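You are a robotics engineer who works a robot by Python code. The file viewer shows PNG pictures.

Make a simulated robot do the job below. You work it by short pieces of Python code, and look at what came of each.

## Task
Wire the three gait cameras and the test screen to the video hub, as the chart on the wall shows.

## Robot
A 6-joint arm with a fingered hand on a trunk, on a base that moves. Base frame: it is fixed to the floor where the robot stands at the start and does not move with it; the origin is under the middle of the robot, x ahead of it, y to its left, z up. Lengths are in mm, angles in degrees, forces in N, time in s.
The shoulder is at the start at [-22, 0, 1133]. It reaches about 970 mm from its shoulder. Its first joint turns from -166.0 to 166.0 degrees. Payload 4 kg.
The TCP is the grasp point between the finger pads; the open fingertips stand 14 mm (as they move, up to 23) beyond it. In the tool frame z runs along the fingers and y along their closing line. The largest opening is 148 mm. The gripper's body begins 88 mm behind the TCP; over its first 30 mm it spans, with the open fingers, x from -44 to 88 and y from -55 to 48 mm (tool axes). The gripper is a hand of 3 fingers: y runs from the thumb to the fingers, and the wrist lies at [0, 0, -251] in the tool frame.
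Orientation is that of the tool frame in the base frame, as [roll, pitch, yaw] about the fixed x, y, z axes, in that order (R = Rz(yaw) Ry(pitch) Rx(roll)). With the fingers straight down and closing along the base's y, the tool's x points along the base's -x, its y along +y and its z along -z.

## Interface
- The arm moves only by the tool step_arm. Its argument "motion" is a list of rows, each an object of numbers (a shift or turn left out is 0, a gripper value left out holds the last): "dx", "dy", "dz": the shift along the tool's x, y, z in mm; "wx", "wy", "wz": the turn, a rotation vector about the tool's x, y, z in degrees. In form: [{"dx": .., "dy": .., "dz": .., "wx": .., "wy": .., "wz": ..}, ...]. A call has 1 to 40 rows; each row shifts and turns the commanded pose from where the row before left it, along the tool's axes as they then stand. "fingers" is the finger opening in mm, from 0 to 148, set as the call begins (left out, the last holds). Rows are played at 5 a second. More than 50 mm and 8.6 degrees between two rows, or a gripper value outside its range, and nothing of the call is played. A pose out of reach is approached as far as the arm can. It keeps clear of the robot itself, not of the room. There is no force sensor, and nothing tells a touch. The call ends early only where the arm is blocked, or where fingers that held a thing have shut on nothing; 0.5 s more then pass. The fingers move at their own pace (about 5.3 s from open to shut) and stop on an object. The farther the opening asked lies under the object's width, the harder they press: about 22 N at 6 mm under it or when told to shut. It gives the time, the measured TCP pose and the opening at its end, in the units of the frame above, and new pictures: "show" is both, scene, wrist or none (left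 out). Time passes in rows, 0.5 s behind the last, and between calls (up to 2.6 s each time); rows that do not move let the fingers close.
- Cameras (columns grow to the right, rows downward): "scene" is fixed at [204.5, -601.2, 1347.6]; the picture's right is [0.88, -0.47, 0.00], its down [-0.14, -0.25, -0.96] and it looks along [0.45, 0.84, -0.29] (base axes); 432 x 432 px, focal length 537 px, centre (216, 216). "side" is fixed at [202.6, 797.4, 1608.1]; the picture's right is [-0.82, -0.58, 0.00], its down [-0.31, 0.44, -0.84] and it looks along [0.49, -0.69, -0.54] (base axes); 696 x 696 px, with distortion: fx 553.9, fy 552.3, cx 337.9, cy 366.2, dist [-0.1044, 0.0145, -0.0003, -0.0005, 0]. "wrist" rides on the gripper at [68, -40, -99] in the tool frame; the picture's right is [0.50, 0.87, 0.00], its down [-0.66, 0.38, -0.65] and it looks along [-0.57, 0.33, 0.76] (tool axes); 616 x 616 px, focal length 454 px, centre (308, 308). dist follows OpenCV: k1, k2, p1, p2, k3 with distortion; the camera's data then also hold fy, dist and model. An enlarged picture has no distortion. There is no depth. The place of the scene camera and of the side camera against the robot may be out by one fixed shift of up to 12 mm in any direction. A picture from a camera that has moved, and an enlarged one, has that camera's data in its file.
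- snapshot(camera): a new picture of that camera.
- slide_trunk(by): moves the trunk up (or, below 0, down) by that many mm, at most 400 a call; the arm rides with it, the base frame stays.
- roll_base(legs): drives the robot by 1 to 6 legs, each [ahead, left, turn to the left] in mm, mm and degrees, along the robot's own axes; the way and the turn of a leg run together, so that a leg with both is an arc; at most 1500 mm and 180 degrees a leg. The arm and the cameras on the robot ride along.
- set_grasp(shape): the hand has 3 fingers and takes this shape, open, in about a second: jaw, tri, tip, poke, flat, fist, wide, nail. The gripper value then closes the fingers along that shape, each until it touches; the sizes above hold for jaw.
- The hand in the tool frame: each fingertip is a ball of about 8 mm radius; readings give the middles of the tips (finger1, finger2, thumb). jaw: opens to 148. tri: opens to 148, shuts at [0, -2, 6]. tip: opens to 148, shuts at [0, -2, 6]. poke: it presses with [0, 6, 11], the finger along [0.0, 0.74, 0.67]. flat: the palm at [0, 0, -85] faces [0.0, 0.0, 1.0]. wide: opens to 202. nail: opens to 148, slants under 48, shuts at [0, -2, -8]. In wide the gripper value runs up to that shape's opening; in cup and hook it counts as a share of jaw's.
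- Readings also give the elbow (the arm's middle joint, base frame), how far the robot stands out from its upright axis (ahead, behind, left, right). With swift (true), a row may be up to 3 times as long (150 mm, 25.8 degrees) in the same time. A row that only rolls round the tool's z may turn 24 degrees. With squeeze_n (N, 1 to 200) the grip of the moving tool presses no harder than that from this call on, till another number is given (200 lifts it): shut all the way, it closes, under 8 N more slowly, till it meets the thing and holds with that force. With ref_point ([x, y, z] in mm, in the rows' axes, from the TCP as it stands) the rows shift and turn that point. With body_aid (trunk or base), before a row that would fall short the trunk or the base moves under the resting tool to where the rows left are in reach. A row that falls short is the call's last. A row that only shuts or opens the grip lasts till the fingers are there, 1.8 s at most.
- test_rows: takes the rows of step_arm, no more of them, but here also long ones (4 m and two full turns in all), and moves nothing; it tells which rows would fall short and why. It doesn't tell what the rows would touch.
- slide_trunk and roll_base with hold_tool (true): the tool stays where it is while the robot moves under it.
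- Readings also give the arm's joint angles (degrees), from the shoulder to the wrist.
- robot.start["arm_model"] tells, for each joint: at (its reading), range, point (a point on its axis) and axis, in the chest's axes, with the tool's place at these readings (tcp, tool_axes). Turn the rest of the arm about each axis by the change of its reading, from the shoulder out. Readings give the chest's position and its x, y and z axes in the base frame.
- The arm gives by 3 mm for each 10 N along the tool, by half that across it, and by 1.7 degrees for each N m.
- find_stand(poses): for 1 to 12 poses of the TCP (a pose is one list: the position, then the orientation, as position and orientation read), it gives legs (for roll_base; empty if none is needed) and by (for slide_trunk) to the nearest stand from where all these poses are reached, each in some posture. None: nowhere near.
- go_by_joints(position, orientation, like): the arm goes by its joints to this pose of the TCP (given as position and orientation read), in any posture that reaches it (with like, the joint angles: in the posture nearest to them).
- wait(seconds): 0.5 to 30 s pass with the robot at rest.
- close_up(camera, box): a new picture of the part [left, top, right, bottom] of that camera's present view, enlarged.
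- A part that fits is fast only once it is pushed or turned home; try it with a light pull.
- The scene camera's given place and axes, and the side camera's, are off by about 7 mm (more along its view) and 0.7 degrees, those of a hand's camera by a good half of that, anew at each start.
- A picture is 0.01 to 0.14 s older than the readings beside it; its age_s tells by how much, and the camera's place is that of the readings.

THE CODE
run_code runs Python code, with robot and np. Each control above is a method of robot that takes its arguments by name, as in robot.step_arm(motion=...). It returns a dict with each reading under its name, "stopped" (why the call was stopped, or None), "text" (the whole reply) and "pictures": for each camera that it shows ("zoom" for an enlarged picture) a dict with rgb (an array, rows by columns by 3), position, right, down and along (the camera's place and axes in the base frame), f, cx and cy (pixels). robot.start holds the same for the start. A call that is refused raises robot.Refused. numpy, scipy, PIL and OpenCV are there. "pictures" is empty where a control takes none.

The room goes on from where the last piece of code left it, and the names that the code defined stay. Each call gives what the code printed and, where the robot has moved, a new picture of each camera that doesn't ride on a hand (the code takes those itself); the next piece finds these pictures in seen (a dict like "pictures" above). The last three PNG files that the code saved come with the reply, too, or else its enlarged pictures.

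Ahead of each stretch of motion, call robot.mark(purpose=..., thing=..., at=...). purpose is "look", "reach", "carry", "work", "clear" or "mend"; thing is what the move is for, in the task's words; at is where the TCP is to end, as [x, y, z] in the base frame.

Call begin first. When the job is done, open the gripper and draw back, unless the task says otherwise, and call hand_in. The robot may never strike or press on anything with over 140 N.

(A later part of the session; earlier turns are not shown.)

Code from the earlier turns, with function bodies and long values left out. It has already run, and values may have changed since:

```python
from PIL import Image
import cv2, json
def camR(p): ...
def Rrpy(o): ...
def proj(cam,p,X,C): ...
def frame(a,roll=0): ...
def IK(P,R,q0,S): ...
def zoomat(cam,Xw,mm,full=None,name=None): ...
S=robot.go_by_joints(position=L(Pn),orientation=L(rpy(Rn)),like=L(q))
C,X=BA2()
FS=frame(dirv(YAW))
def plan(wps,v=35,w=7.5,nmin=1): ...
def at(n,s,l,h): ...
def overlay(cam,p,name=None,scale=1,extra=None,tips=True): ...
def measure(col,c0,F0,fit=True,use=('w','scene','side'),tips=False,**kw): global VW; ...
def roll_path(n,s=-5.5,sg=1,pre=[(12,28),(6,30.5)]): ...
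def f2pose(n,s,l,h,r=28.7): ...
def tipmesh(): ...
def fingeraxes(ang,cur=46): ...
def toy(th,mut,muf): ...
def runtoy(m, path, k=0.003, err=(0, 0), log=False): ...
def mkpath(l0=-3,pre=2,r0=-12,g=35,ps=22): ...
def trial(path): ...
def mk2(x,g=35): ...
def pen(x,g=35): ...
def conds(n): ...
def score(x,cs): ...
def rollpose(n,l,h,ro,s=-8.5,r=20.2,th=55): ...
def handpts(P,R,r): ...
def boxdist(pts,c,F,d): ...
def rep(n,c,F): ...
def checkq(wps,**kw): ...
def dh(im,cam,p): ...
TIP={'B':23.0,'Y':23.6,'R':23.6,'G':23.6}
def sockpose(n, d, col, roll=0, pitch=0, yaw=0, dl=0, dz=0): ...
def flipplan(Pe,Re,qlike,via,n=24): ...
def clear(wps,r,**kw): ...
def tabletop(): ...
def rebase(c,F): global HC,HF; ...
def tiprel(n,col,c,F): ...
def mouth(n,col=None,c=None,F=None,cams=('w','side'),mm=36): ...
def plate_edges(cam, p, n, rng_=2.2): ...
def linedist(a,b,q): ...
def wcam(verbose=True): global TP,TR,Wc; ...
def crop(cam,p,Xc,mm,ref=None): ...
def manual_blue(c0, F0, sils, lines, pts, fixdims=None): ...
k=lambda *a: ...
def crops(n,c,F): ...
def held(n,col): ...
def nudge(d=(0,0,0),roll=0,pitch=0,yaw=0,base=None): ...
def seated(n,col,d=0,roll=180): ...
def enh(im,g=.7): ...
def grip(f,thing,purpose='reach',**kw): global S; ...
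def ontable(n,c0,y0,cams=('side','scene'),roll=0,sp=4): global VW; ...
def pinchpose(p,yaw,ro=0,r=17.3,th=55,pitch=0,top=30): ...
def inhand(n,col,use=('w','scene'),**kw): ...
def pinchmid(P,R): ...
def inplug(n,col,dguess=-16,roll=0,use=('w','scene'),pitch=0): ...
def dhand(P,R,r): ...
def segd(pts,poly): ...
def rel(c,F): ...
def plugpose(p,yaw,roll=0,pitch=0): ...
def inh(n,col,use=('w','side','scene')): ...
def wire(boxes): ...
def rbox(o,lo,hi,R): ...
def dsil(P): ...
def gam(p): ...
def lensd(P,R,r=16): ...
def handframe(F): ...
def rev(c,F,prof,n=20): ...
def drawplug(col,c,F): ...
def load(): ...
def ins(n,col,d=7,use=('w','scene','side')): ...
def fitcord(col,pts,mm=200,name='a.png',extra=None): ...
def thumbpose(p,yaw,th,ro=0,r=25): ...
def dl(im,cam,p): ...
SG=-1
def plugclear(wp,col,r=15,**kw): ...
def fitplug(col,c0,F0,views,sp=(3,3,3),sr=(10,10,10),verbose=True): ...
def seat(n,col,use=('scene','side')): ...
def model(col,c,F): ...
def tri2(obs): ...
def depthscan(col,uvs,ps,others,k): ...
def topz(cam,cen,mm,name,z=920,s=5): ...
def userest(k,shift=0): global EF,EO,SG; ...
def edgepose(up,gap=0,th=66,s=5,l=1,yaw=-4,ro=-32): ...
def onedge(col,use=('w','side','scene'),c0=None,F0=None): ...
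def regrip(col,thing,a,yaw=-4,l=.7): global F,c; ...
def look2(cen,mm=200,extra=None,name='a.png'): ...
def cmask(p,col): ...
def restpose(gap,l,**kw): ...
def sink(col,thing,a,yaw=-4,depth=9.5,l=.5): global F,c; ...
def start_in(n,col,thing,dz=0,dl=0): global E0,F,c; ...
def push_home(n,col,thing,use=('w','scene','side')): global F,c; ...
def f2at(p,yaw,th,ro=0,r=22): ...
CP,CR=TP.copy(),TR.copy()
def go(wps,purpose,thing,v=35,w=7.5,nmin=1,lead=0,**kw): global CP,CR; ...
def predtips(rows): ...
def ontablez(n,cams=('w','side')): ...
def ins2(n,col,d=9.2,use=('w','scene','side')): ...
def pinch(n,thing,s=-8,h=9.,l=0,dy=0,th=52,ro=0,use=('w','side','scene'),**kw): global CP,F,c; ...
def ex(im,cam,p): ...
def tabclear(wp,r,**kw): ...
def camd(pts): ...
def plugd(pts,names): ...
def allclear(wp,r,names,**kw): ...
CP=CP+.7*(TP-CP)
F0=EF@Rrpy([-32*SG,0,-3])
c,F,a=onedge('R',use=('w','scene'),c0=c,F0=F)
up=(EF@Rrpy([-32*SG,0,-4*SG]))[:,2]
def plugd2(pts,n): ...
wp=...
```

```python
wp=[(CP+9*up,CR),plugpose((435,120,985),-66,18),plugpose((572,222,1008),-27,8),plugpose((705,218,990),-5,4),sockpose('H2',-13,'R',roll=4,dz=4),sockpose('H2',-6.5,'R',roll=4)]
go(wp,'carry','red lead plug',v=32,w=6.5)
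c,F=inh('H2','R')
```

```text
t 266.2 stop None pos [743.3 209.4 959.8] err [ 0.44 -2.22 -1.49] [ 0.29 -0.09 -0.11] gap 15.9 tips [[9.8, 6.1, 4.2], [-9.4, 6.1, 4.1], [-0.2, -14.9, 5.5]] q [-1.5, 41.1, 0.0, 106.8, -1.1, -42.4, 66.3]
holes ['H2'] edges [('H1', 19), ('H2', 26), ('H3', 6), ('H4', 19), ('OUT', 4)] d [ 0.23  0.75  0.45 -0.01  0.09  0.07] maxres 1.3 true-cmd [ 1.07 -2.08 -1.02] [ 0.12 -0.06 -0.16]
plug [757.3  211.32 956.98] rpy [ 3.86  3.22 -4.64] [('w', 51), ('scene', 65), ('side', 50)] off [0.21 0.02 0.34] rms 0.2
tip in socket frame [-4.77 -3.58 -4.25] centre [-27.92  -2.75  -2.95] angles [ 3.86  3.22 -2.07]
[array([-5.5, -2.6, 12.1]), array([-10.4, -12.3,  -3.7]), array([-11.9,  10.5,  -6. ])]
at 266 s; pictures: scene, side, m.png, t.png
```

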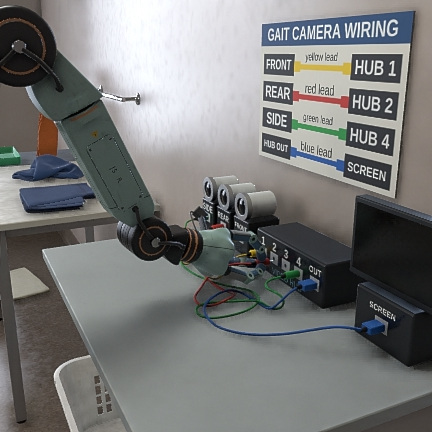

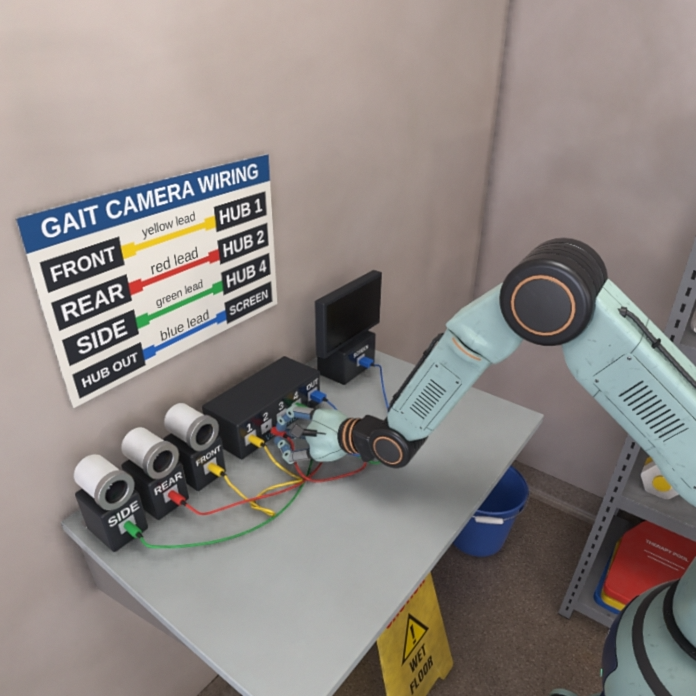

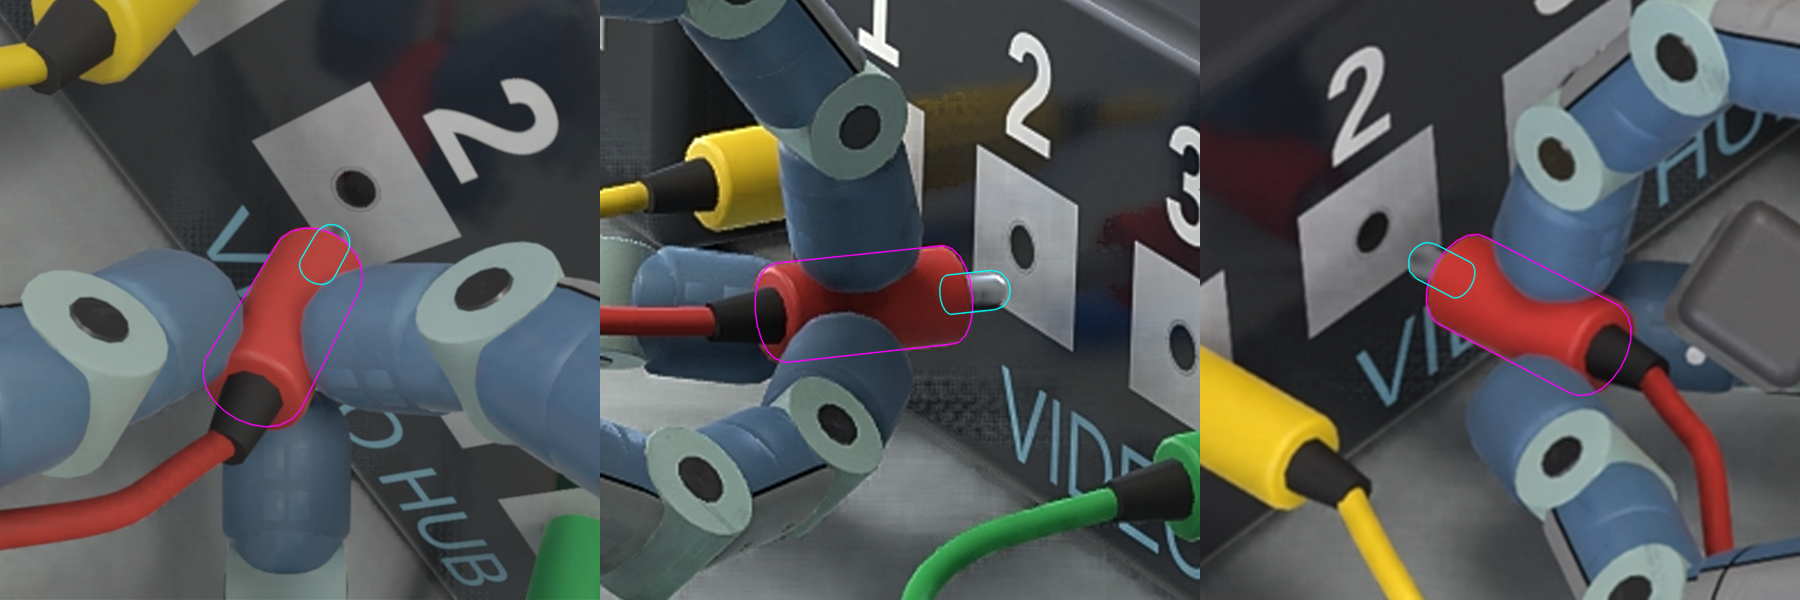

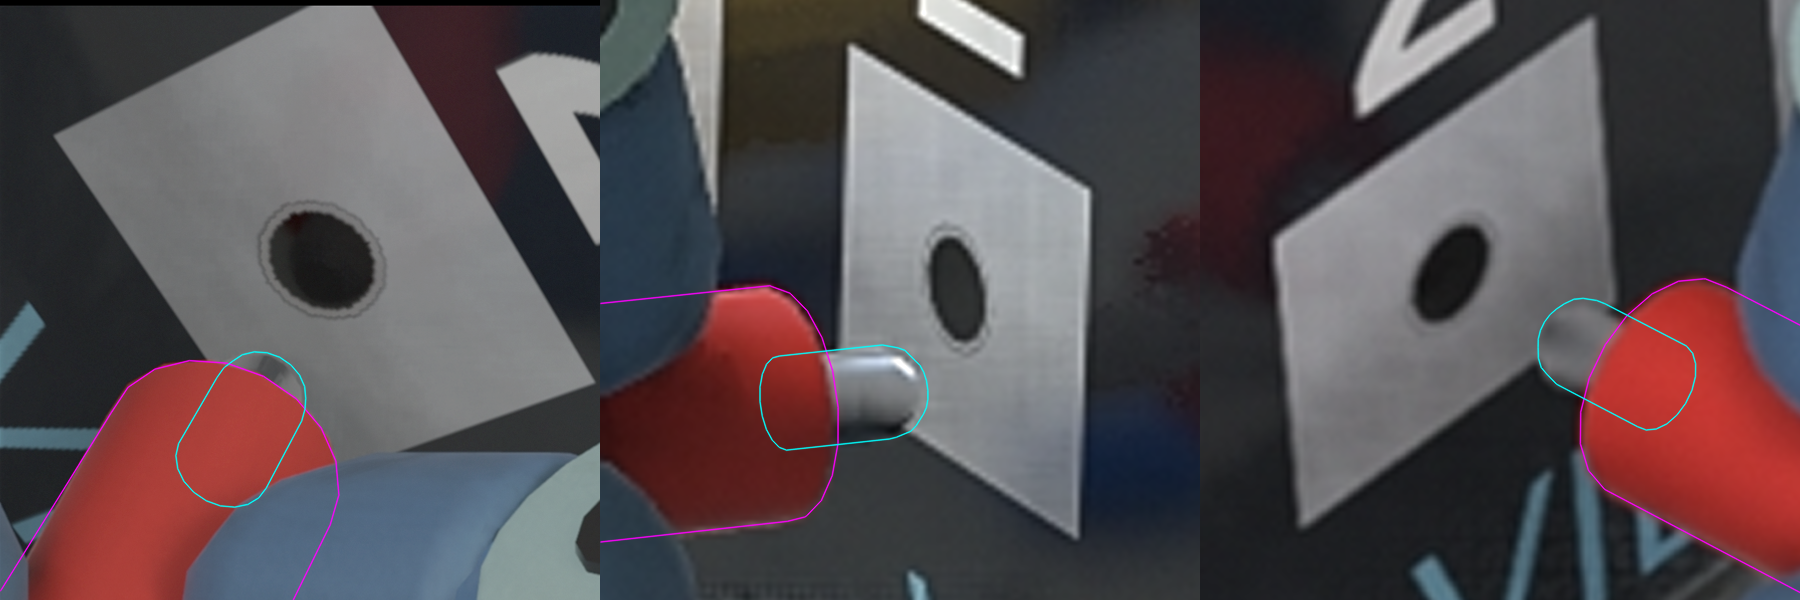

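```python
rebase(c,frame(F[:,0],0))
go([sockpose('H2',-3,'R',dz=-.9,dl=-.3,pitch=.7,yaw=-.5)],'carry','red lead plug',v=3,w=3,squeeze_n=10)
c,F=inhand('H2','R',use=('w','side','scene'),sp=(2,2,2),sr=(.3,4,4))
```

```text
t 266.8 stop None pos [745.1 212.5 962.3] err [ 0.58 -1.3  -0.68] [-0.03  0.04  0.06] gap 14.5 tips [[10.3, 6.1, 4.9], [-8.3, 6.1, 5.1], [-0.2, -14.9, 5.5]] q [-1.1, 42.0, 0.0, 107.0, -3.7, -45.8, 66.9]
holes [] edges [('H1', 26), ('H2', 19), ('H3', 14), ('H4', 22), ('OUT', 4)] d [-0.45  0.84  0.76 -0.1   0.06  0.06] maxres 1.4 true-cmd [ 0.7  -0.92 -1.44] [-0.11  0.13  0.11]
plug [759.03 215.31 958.91] rpy [ 0.04  1.1  -1.14] [('w', 68), ('scene', 78), ('side', 59)] off [0.01 0.3  0.21] rms 0.19
tip in socket frame [-3.18  1.89 -1.47] centre [-26.37   1.31  -1.02] angles [0.04 1.1  1.43]
[array([-5.2, -3.2, 12. ]), array([ -9.9, -11.4,  -4. ]), array([-11.9,  11. ,  -5.5])]
at 267 s; pictures: scene, side, m.png, t.png
```

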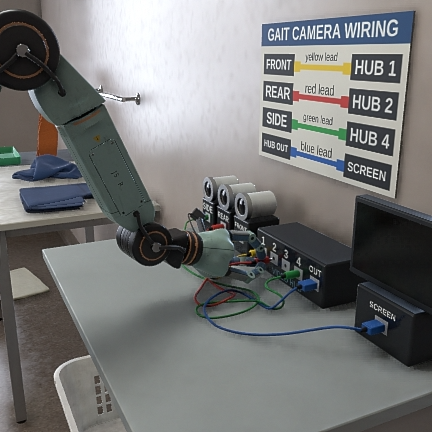

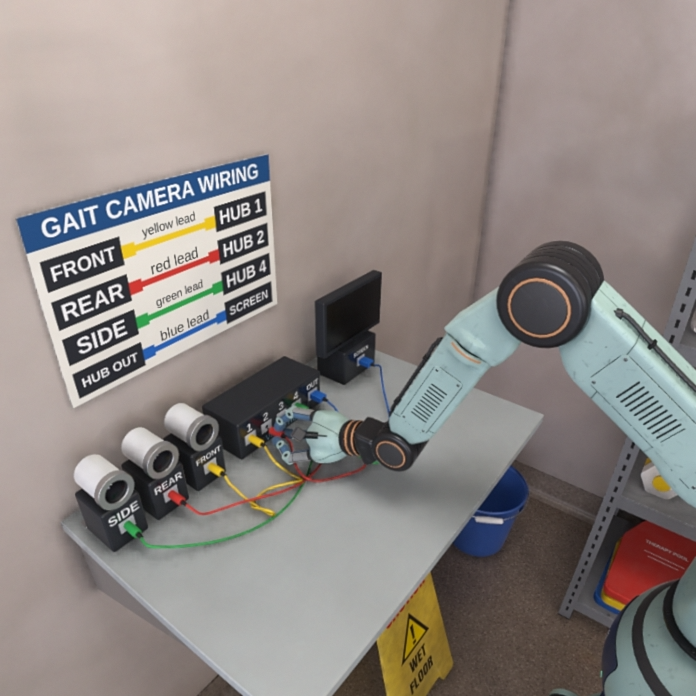

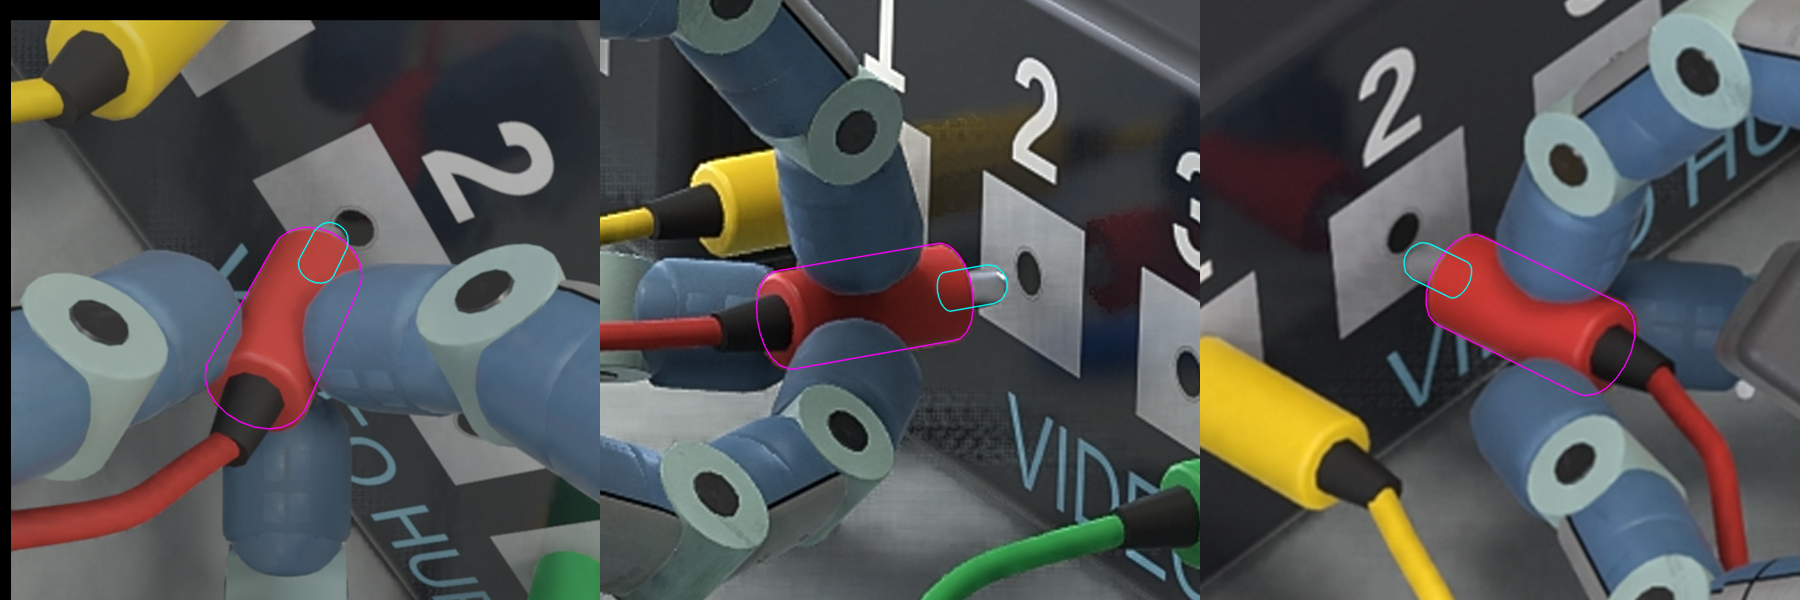

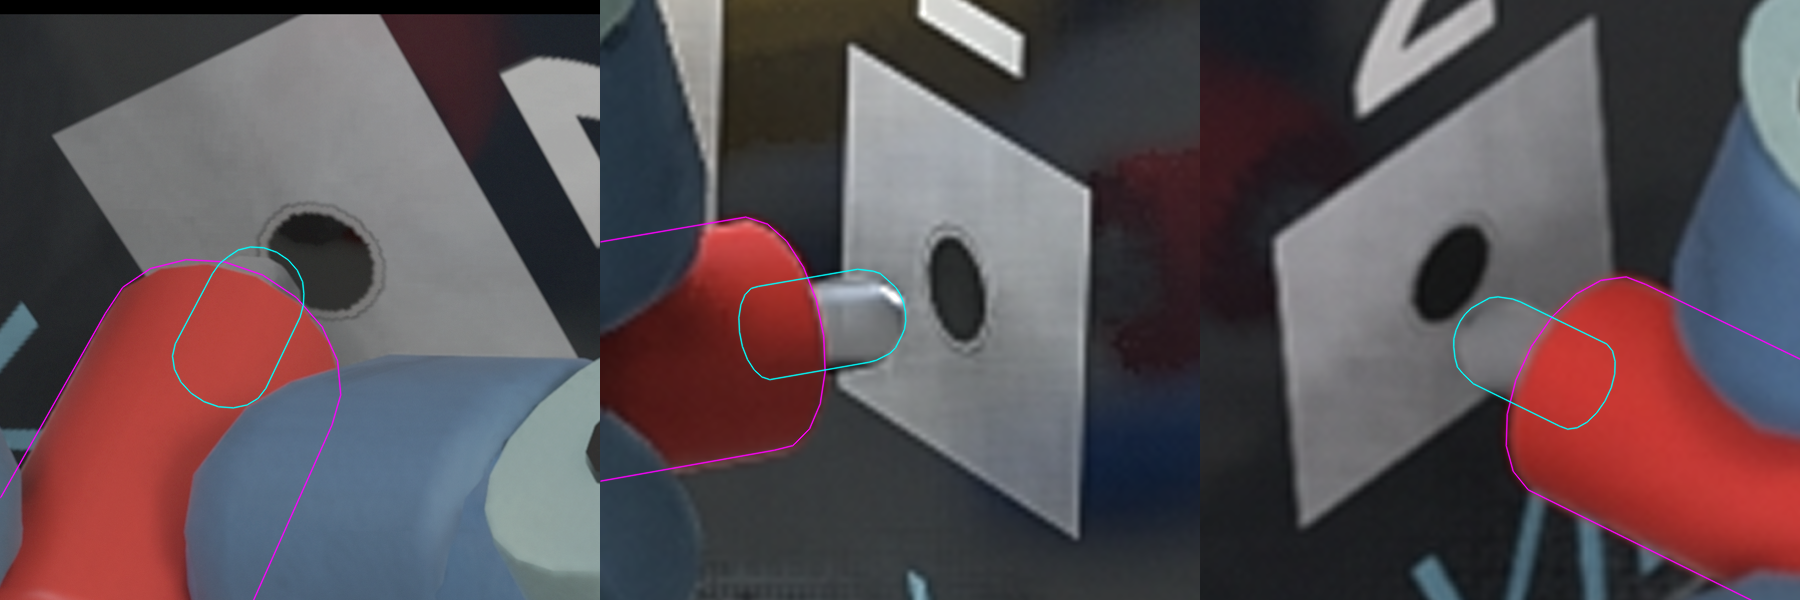

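```python
go([nudge((1.6,-1.6,1.3))],'carry','red lead plug',v=1.6,w=3)
rebase(c+FS@[1.6,-1.6,1.3],frame(F[:,0],0))
c,F=inhand('H2','R',use=('w','side','scene'),sp=(2,2,2),sr=(.3,3,3))
```

```text
t 267.7 stop None pos [748.1 211.1 962.6] err [ 2.05 -1.03 -1.68] [-0.03  0.04  0.16] gap 14.5 tips [[10.3, 6.1, 4.9], [-8.3, 6.1, 5.1], [-0.2, -14.9, 5.5]] q [-0.8, 42.0, 0.0, 106.5, -4.1, -45.4, 67.2]
holes [] edges [('H1', 26), ('H2', 18), ('H3', 16), ('H4', 22), ('OUT', 3)] d [-0.78 -0.38  0.79 -0.01  0.1  -0.07] maxres 1.3 true-cmd [ 2.06 -1.57 -1.02] [-0.03  0.02  0.16]
plug [761.77 212.85 960.67] rpy [ 0.02  2.07 -0.19] [('w', 75), ('scene', 79), ('side', 56)] off [0.11 0.3  0.4 ] rms 0.2
tip in socket frame [-0.36 -0.06 -0.1 ] centre [-23.53  -1.02   0.74] angles [0.02 2.07 2.38]
[array([-5.3, -3. , 11.9]), array([ -9.8, -11.1,  -4.2]), array([-11.5,  11.3,  -5.7])]
at 268 s; pictures: scene, side, m.png, t.png
```

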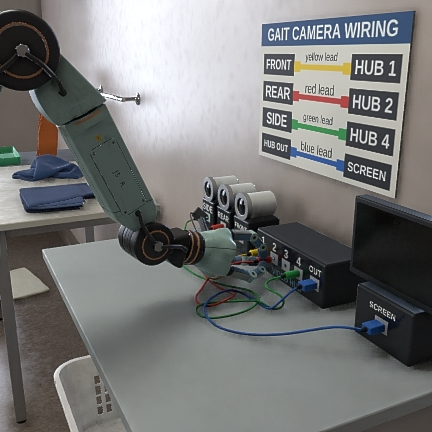

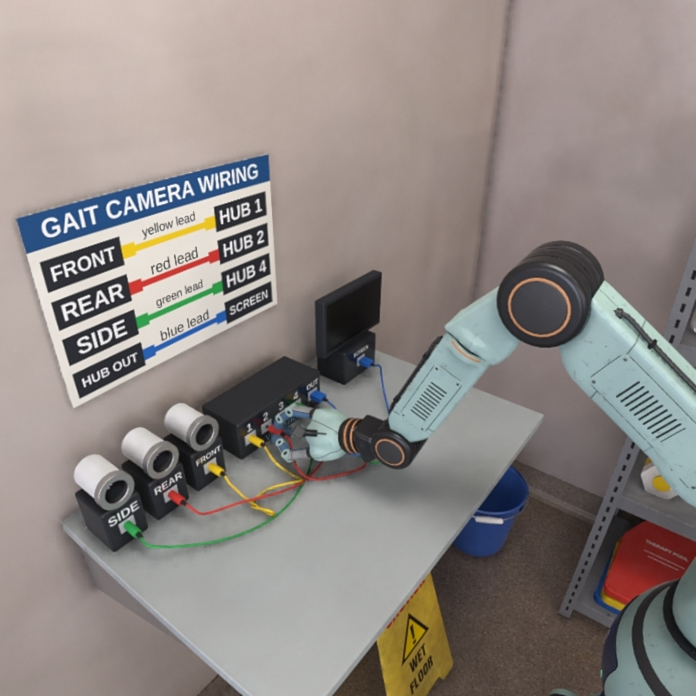

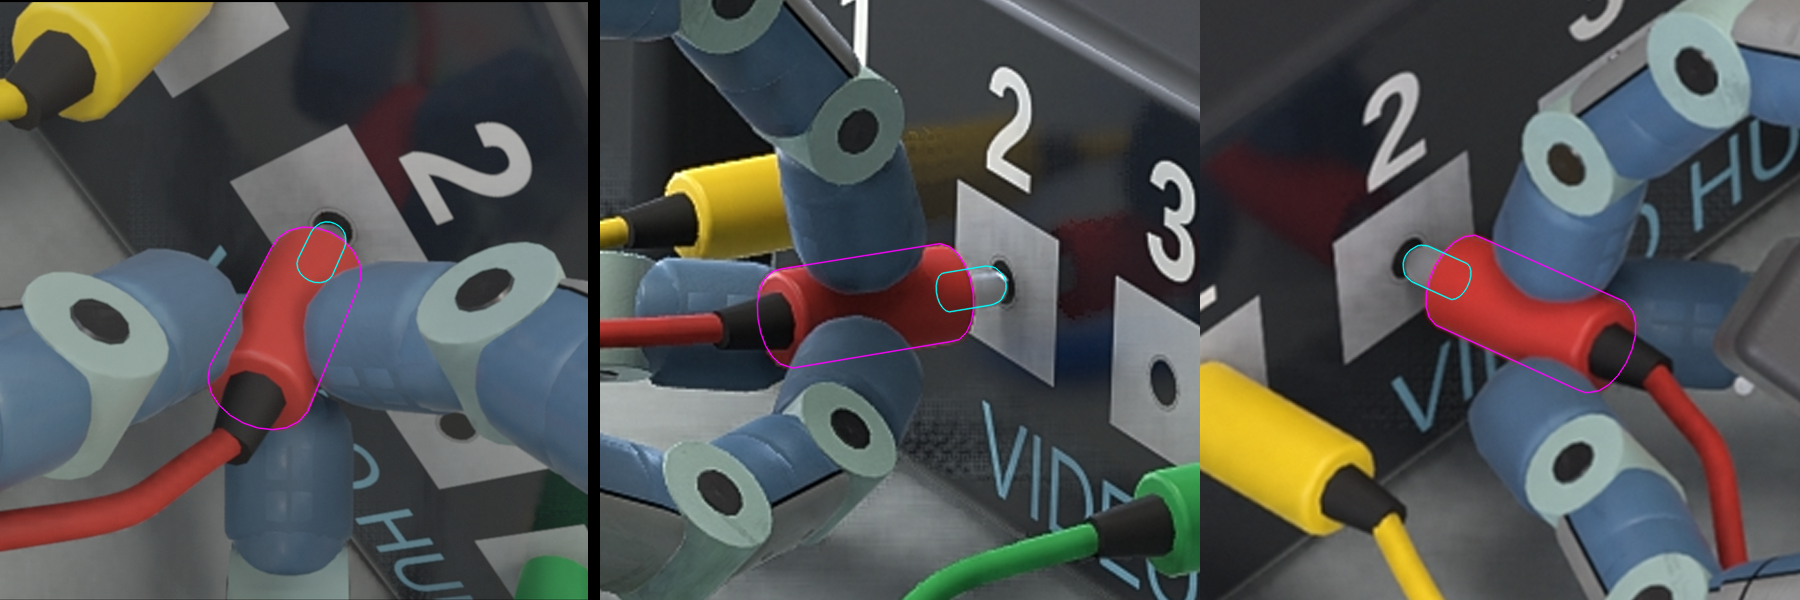

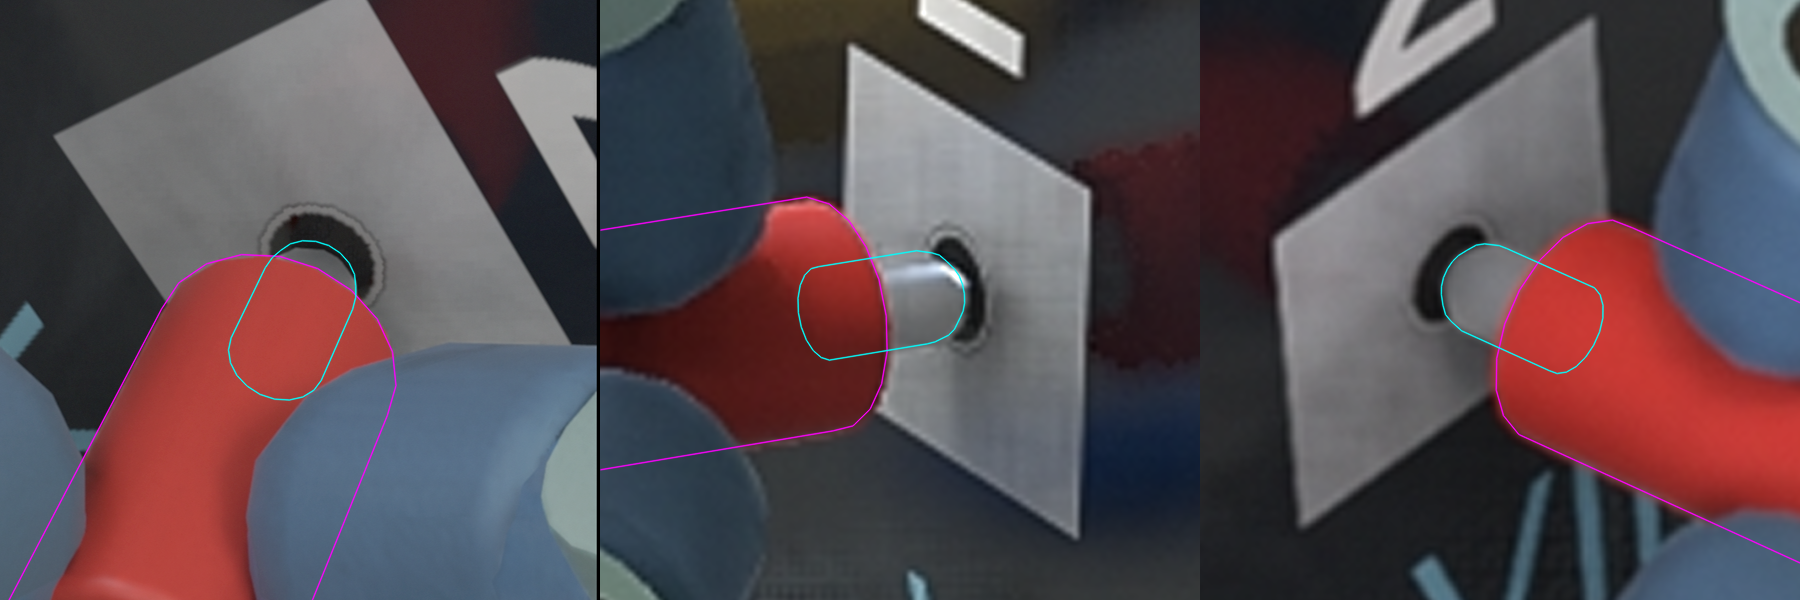

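```python
rebase(c,frame(F[:,0],0));E0=TP-CP
go([sockpose('H2',2,'R',pitch=1.6,yaw=1.9),sockpose('H2',5,'R',pitch=.5,yaw=.6)],'work','red lead plug',v=2.5,w=3)
c,F=measure('R',X['H2']+(3-TIP['R'])*FS[:,0],FS,use=('w','side','scene'),sp=(4,.5,.5),sr=(.3,4,4));tiprel('H2','R',c,F);rel(c,F);load();mouth('H2',cams=('w','scene','side'),mm=26)
```

```text
t 268.9 stop None pos [750.2 213.  962.4] err [-1.1  -0.16 -0.91] [ 0.03 -0.19  0.15] gap 15.0 tips [[10.3, 6.1, 4.9], [-8.3, 6.1, 5.1], [-0.2, -14.9, 5.5]] q [-1.9, 43.1, 0.0, 106.1, 0.0, -47.9, 65.1]
holes ['H3'] edges [('H1', 24), ('H2', 16), ('H3', 17), ('H4', 19), ('OUT', 7)] d [-0.4   0.36  1.2  -0.04 -0.02 -0.02] maxres 2.0 true-cmd [-0.65 -0.52 -0.71] [-0.03 -0.23  0.01]
plug [764.22 214.42 960.33] rpy [-0.01  0.29 -3.61] [('w', 71), ('scene', 78), ('side', 62)] off [0.07 0.23 0.28] rms 0.17
tip in socket frame [2.04 0.23 0.29] centre [-21.15   0.66   0.4 ] angles [-0.01  0.29 -1.04]
tips on plug [array([-5., -3., 12.]), array([ -9.3, -11.3,  -4.1]), array([-11.5,  11.1,  -5.6])] h [52.4, 36.3, 34.8] r [12.  10.3 14.9]
arm deflection (socket frame) [-2.76  0.93  0.31] plug moved in hand [-0.19 -0.03 -0.1 ]
at 269 s; pictures: scene, side, m.png, t.png
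```

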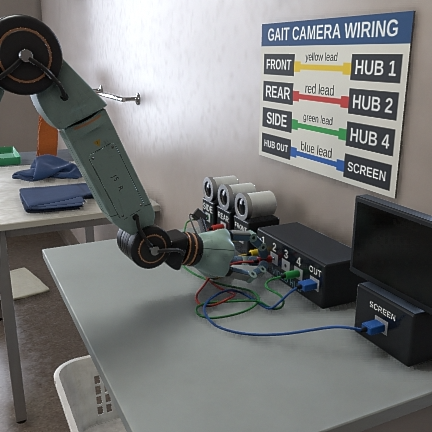

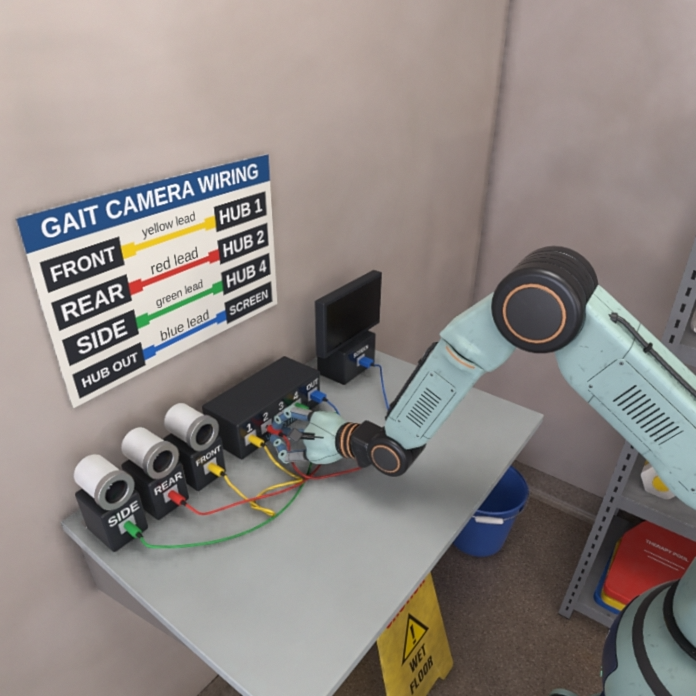

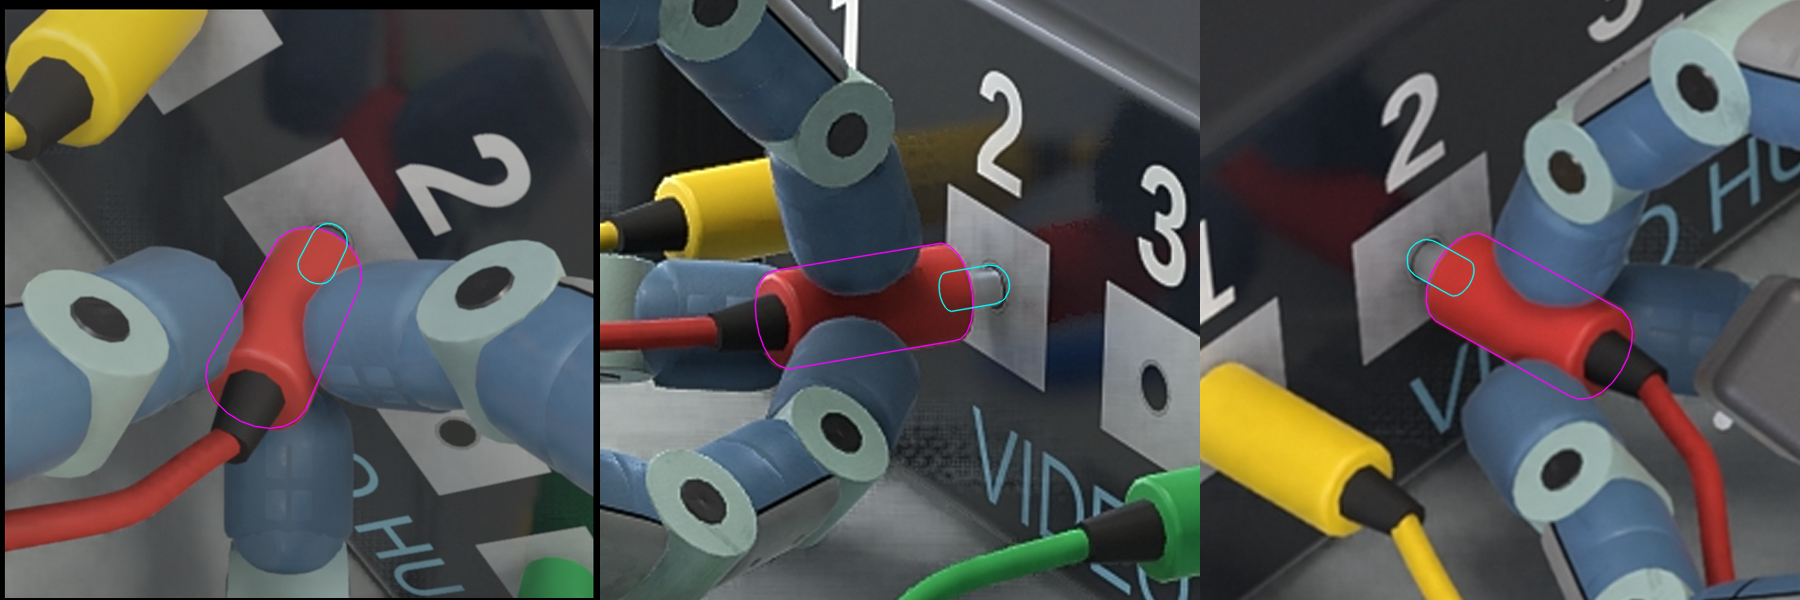

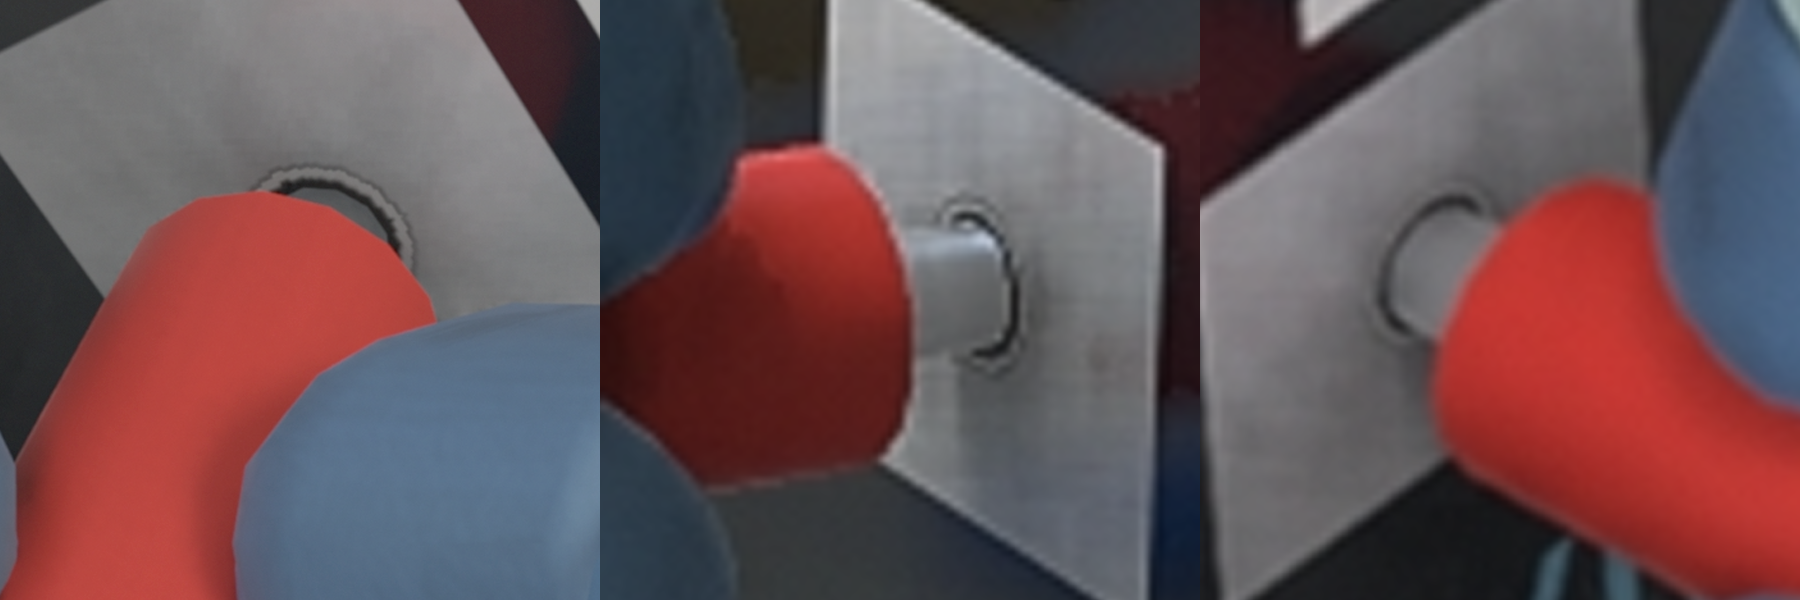

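```python
go([nudge((2.5,-.5,-.3)),nudge((12.8,-.7,-1.4))],'work','red lead plug',v=2.5,squeeze_n=16)
c,F=measure('R',X['H2']+(9.3-TIP['R'])*FS[:,0],FS,use=('w','side','scene'),sp=(4,.3,.3),sr=(.3,2,2));tiprel('H2','R',c,F);rel(c,F);load();mouth('H2','R',c,F,cams=('w','scene','side'))
```

```text
t 270.4 stop None pos [759.1 212.  962.7] err [-4.96  0.11  0.79] [ 0.08 -0.28  0.07] gap 15.0 tips [[9.4, 6.9, 4.0], [-8.3, 6.4, 3.5], [-0.2, -14.9, 5.5]] q [-1.7, 44.0, 0.0, 103.9, -0.5, -46.5, 65.4]
holes ['H3'] edges [('H1', 26), ('H2', 13), ('H3', 23), ('H4', 17), ('OUT', 6)] d [-0.54 -0.27 -0.09 -0.04  0.04  0.07] maxres 1.3 true-cmd [-4.52 -0.66  0.65] [-0.02 -0.28  0.1 ]
plug [772.13 213.48 960.11] rpy [-0.    0.1  -2.87] [('w', 67), ('scene', 73), ('side', 78)] off [0.06 0.07 0.28] rms 0.14
tip in socket frame [ 9.99 -0.04  0.14] centre [-13.21   0.08   0.18] angles [-0.   0.1 -0.3]
tips on plug [array([-4.9, -4.6, 12. ]), array([ -9.9, -12. ,  -3.3]), array([-10.4,  10.8,  -5.4])] h [52.1, 36.8, 34.8] r [11.7 10.5 14.9]
arm deflection (socket frame) [-6.61  0.61  1.67] plug moved in hand [-1.19  0.41 -0.29]
at 270 s; pictures: scene, side, m.png, t.png
```

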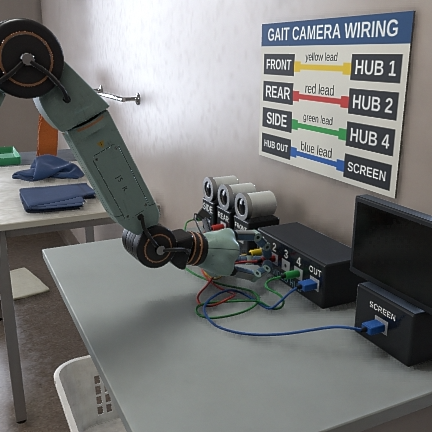

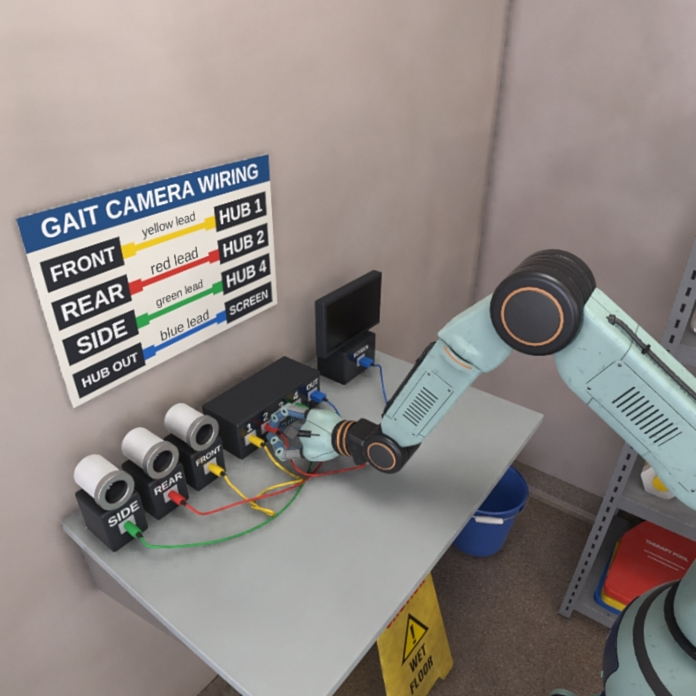

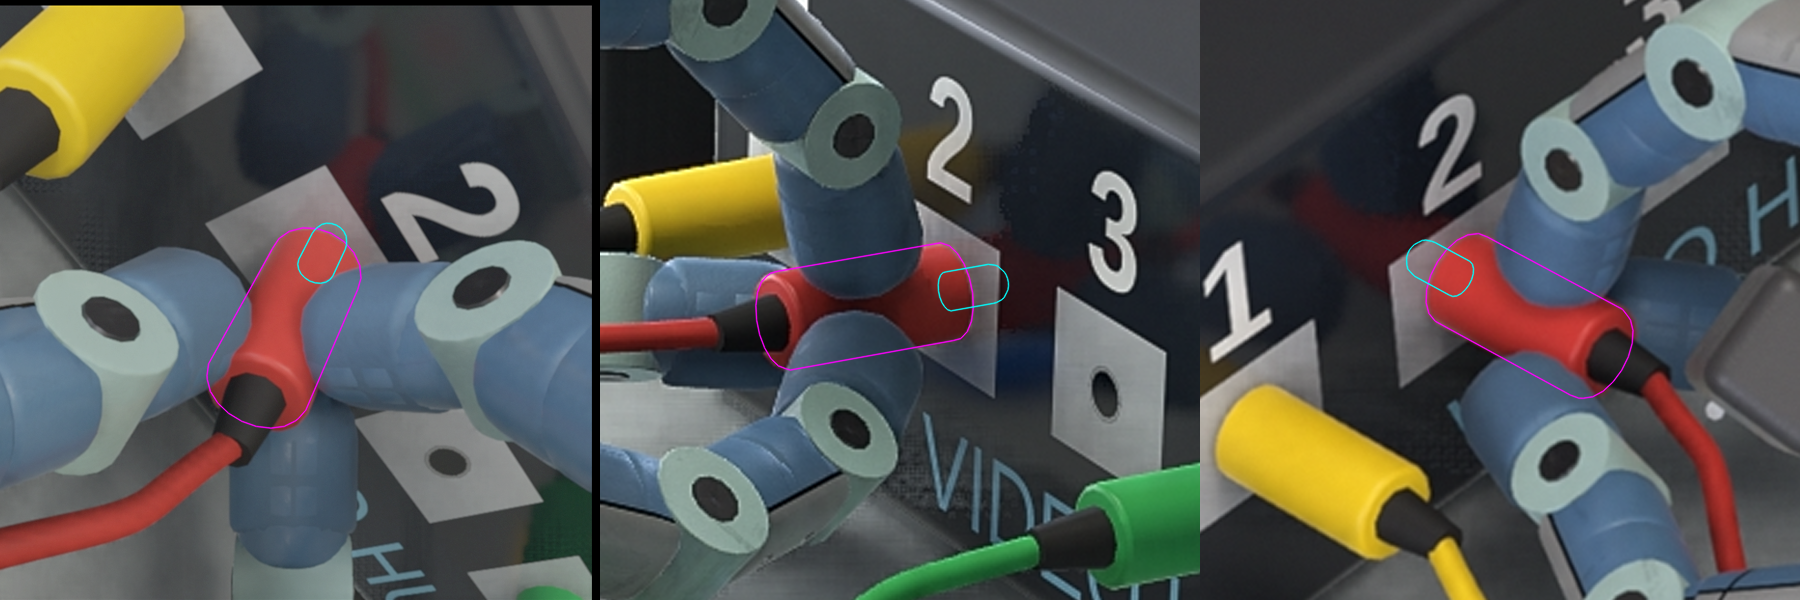

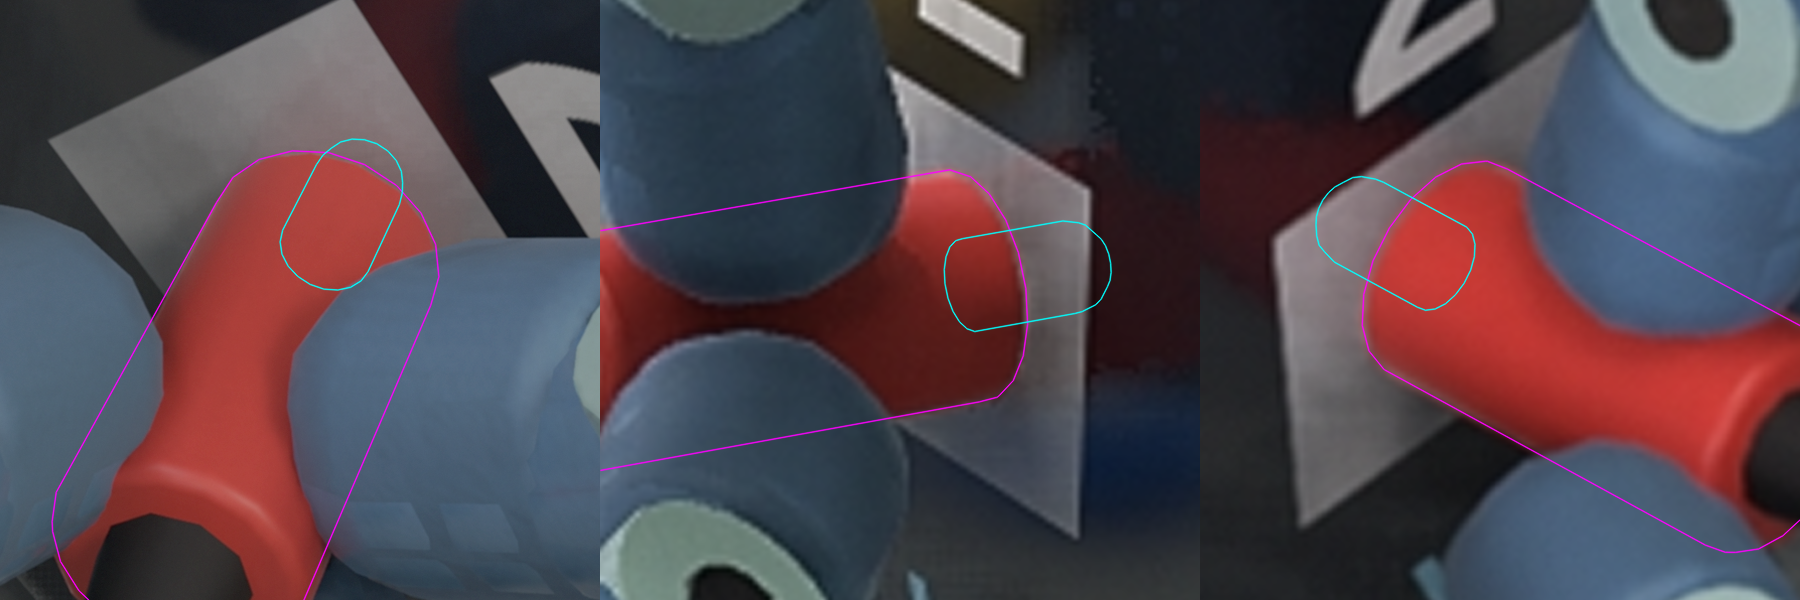

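```python
go([nudge((-7.3,0,1.1))],'work','red lead plug',v=3)
c,F=measure('R',X['H2']+(9.8-TIP['R'])*FS[:,0],FS,use=('w','side','scene'),sp=(4,.3,.3),sr=(.3,2,2));tiprel('H2','R',c,F);rel(c,F);load()
def seatview(n,col,d,cams=('scene','side'),mm=44,sz=600):
    ims=[];cc=X[n]+d*FS[:,0]
    for cam in cams:
        p=zoomat(cam,cc,mm);sc=p['f']/((cc-p['position'])@camR(p)[:,2]);uv=proj(cam,p,cc+3*FS[:,0],C);k=sz/(mm*sc);h=sz/2
        M=np.array([[k,0,h-k*uv[0]+.5*k-.5],[0,k,h-k*uv[1]+.5*k-.5]])
        p2=dict(p,rgb=cv2.warpAffine(np.asarray(p['rgb']).astype(np.uint8),M,(sz,sz),flags=cv2.INTER_CUBIC),f=p['f']*k,cx=h+k*(p['cx']-uv[0]),cy=h+k*(p['cy']-uv[1]))
        ims.append(overlay(cam,p2,None,1,drawplug(col,cc,FS),False))
    return np.vstack(ims)
Image.fromarray(np.hstack([seatview(n,col,-13.2) for n,col in (('SIDE','G'),('REAR','R'),('FRONT','Y'))])).save('a.png')
Image.fromarray(np.hstack([seatview(n,col,-13.2) for n,col in (('H1','Y'),('H2','R'),('H4','G'))])).save('t.png')
for n,col in (('SIDE','G'),('REAR','R'),('FRONT','Y'),('H1','Y'),('H2','R'),('H4','G')):
    for u in (('scene',),('side',)):
        try: print(u,end=' ');seat(n,col,u)
        except Exception as e: print(n,'hidden')
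```

```text
t 271.7 stop None pos [758.5 210.9 962.7] err [ 1.74 -1.32 -0.31] [-0.03 -0.27  0.08] gap 14.4 tips [[9.4, 6.9, 4.0], [-9.2, 6.6, 3.6], [-0.2, -14.9, 5.5]] q [-1.8, 43.7, 0.0, 104.5, -0.3, -47.0, 65.3]
holes ['H3'] edges [('H1', 26), ('H2', 13), ('H3', 23), ('H4', 16), ('OUT', 6)] d [-0.54  0.32  0.04 -0.08  0.04  0.01] maxres 1.0 true-cmd [ 1.93 -0.69 -0.33] [-0.04 -0.28  0.01]
plug [772.14 213.58 960.15] rpy [-0.01  0.35 -3.31] [('w', 70), ('scene', 76), ('side', 80)] off [0.09 0.08 0.25] rms 0.14
tip in socket frame [10.   -0.13  0.08] centre [-13.2    0.17   0.22] angles [-0.01  0.35 -0.74]
tips on plug [array([-5.8, -4.5, 12.1]), array([-10.7, -12.5,  -4. ]), array([-11.3,  10.9,  -5.3])] h [52.3, 36.2, 34.9] r [11.7 11.3 14.9]
arm deflection (socket frame) [-0.17  0.87  0.69] plug moved in hand [-0.33  0.24 -0.37]
('scene',) SIDE centre [-14.07  -0.02  -0.01]
('side',) SIDE centre [-14.31   0.5   -0.01]
('scene',) REAR centre [-13.45   0.01   0.  ]
('side',) REAR centre [-14.04   0.02  -0.01]
('scene',) FRONT centre [-14.58  -0.04  -0.  ]
('side',) FRONT centre [-13.88   0.    -0.01]
('scene',) H1 centre [-12.51   0.06   0.2 ]
('side',) H1 centre [-14.42   0.12  -0.02]
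('scene',) H2 centre [-13.16   0.03   0.08]
('side',) H2 centre [-13.07   0.02   0.01]
('scene',) H4 centre [-14.22  -0.02   0.18]
('side',) H4 centre [-13.63  -0.01   0.  ]
at 272 s; pictures: scene, side, m.png, a.png, t.png
```

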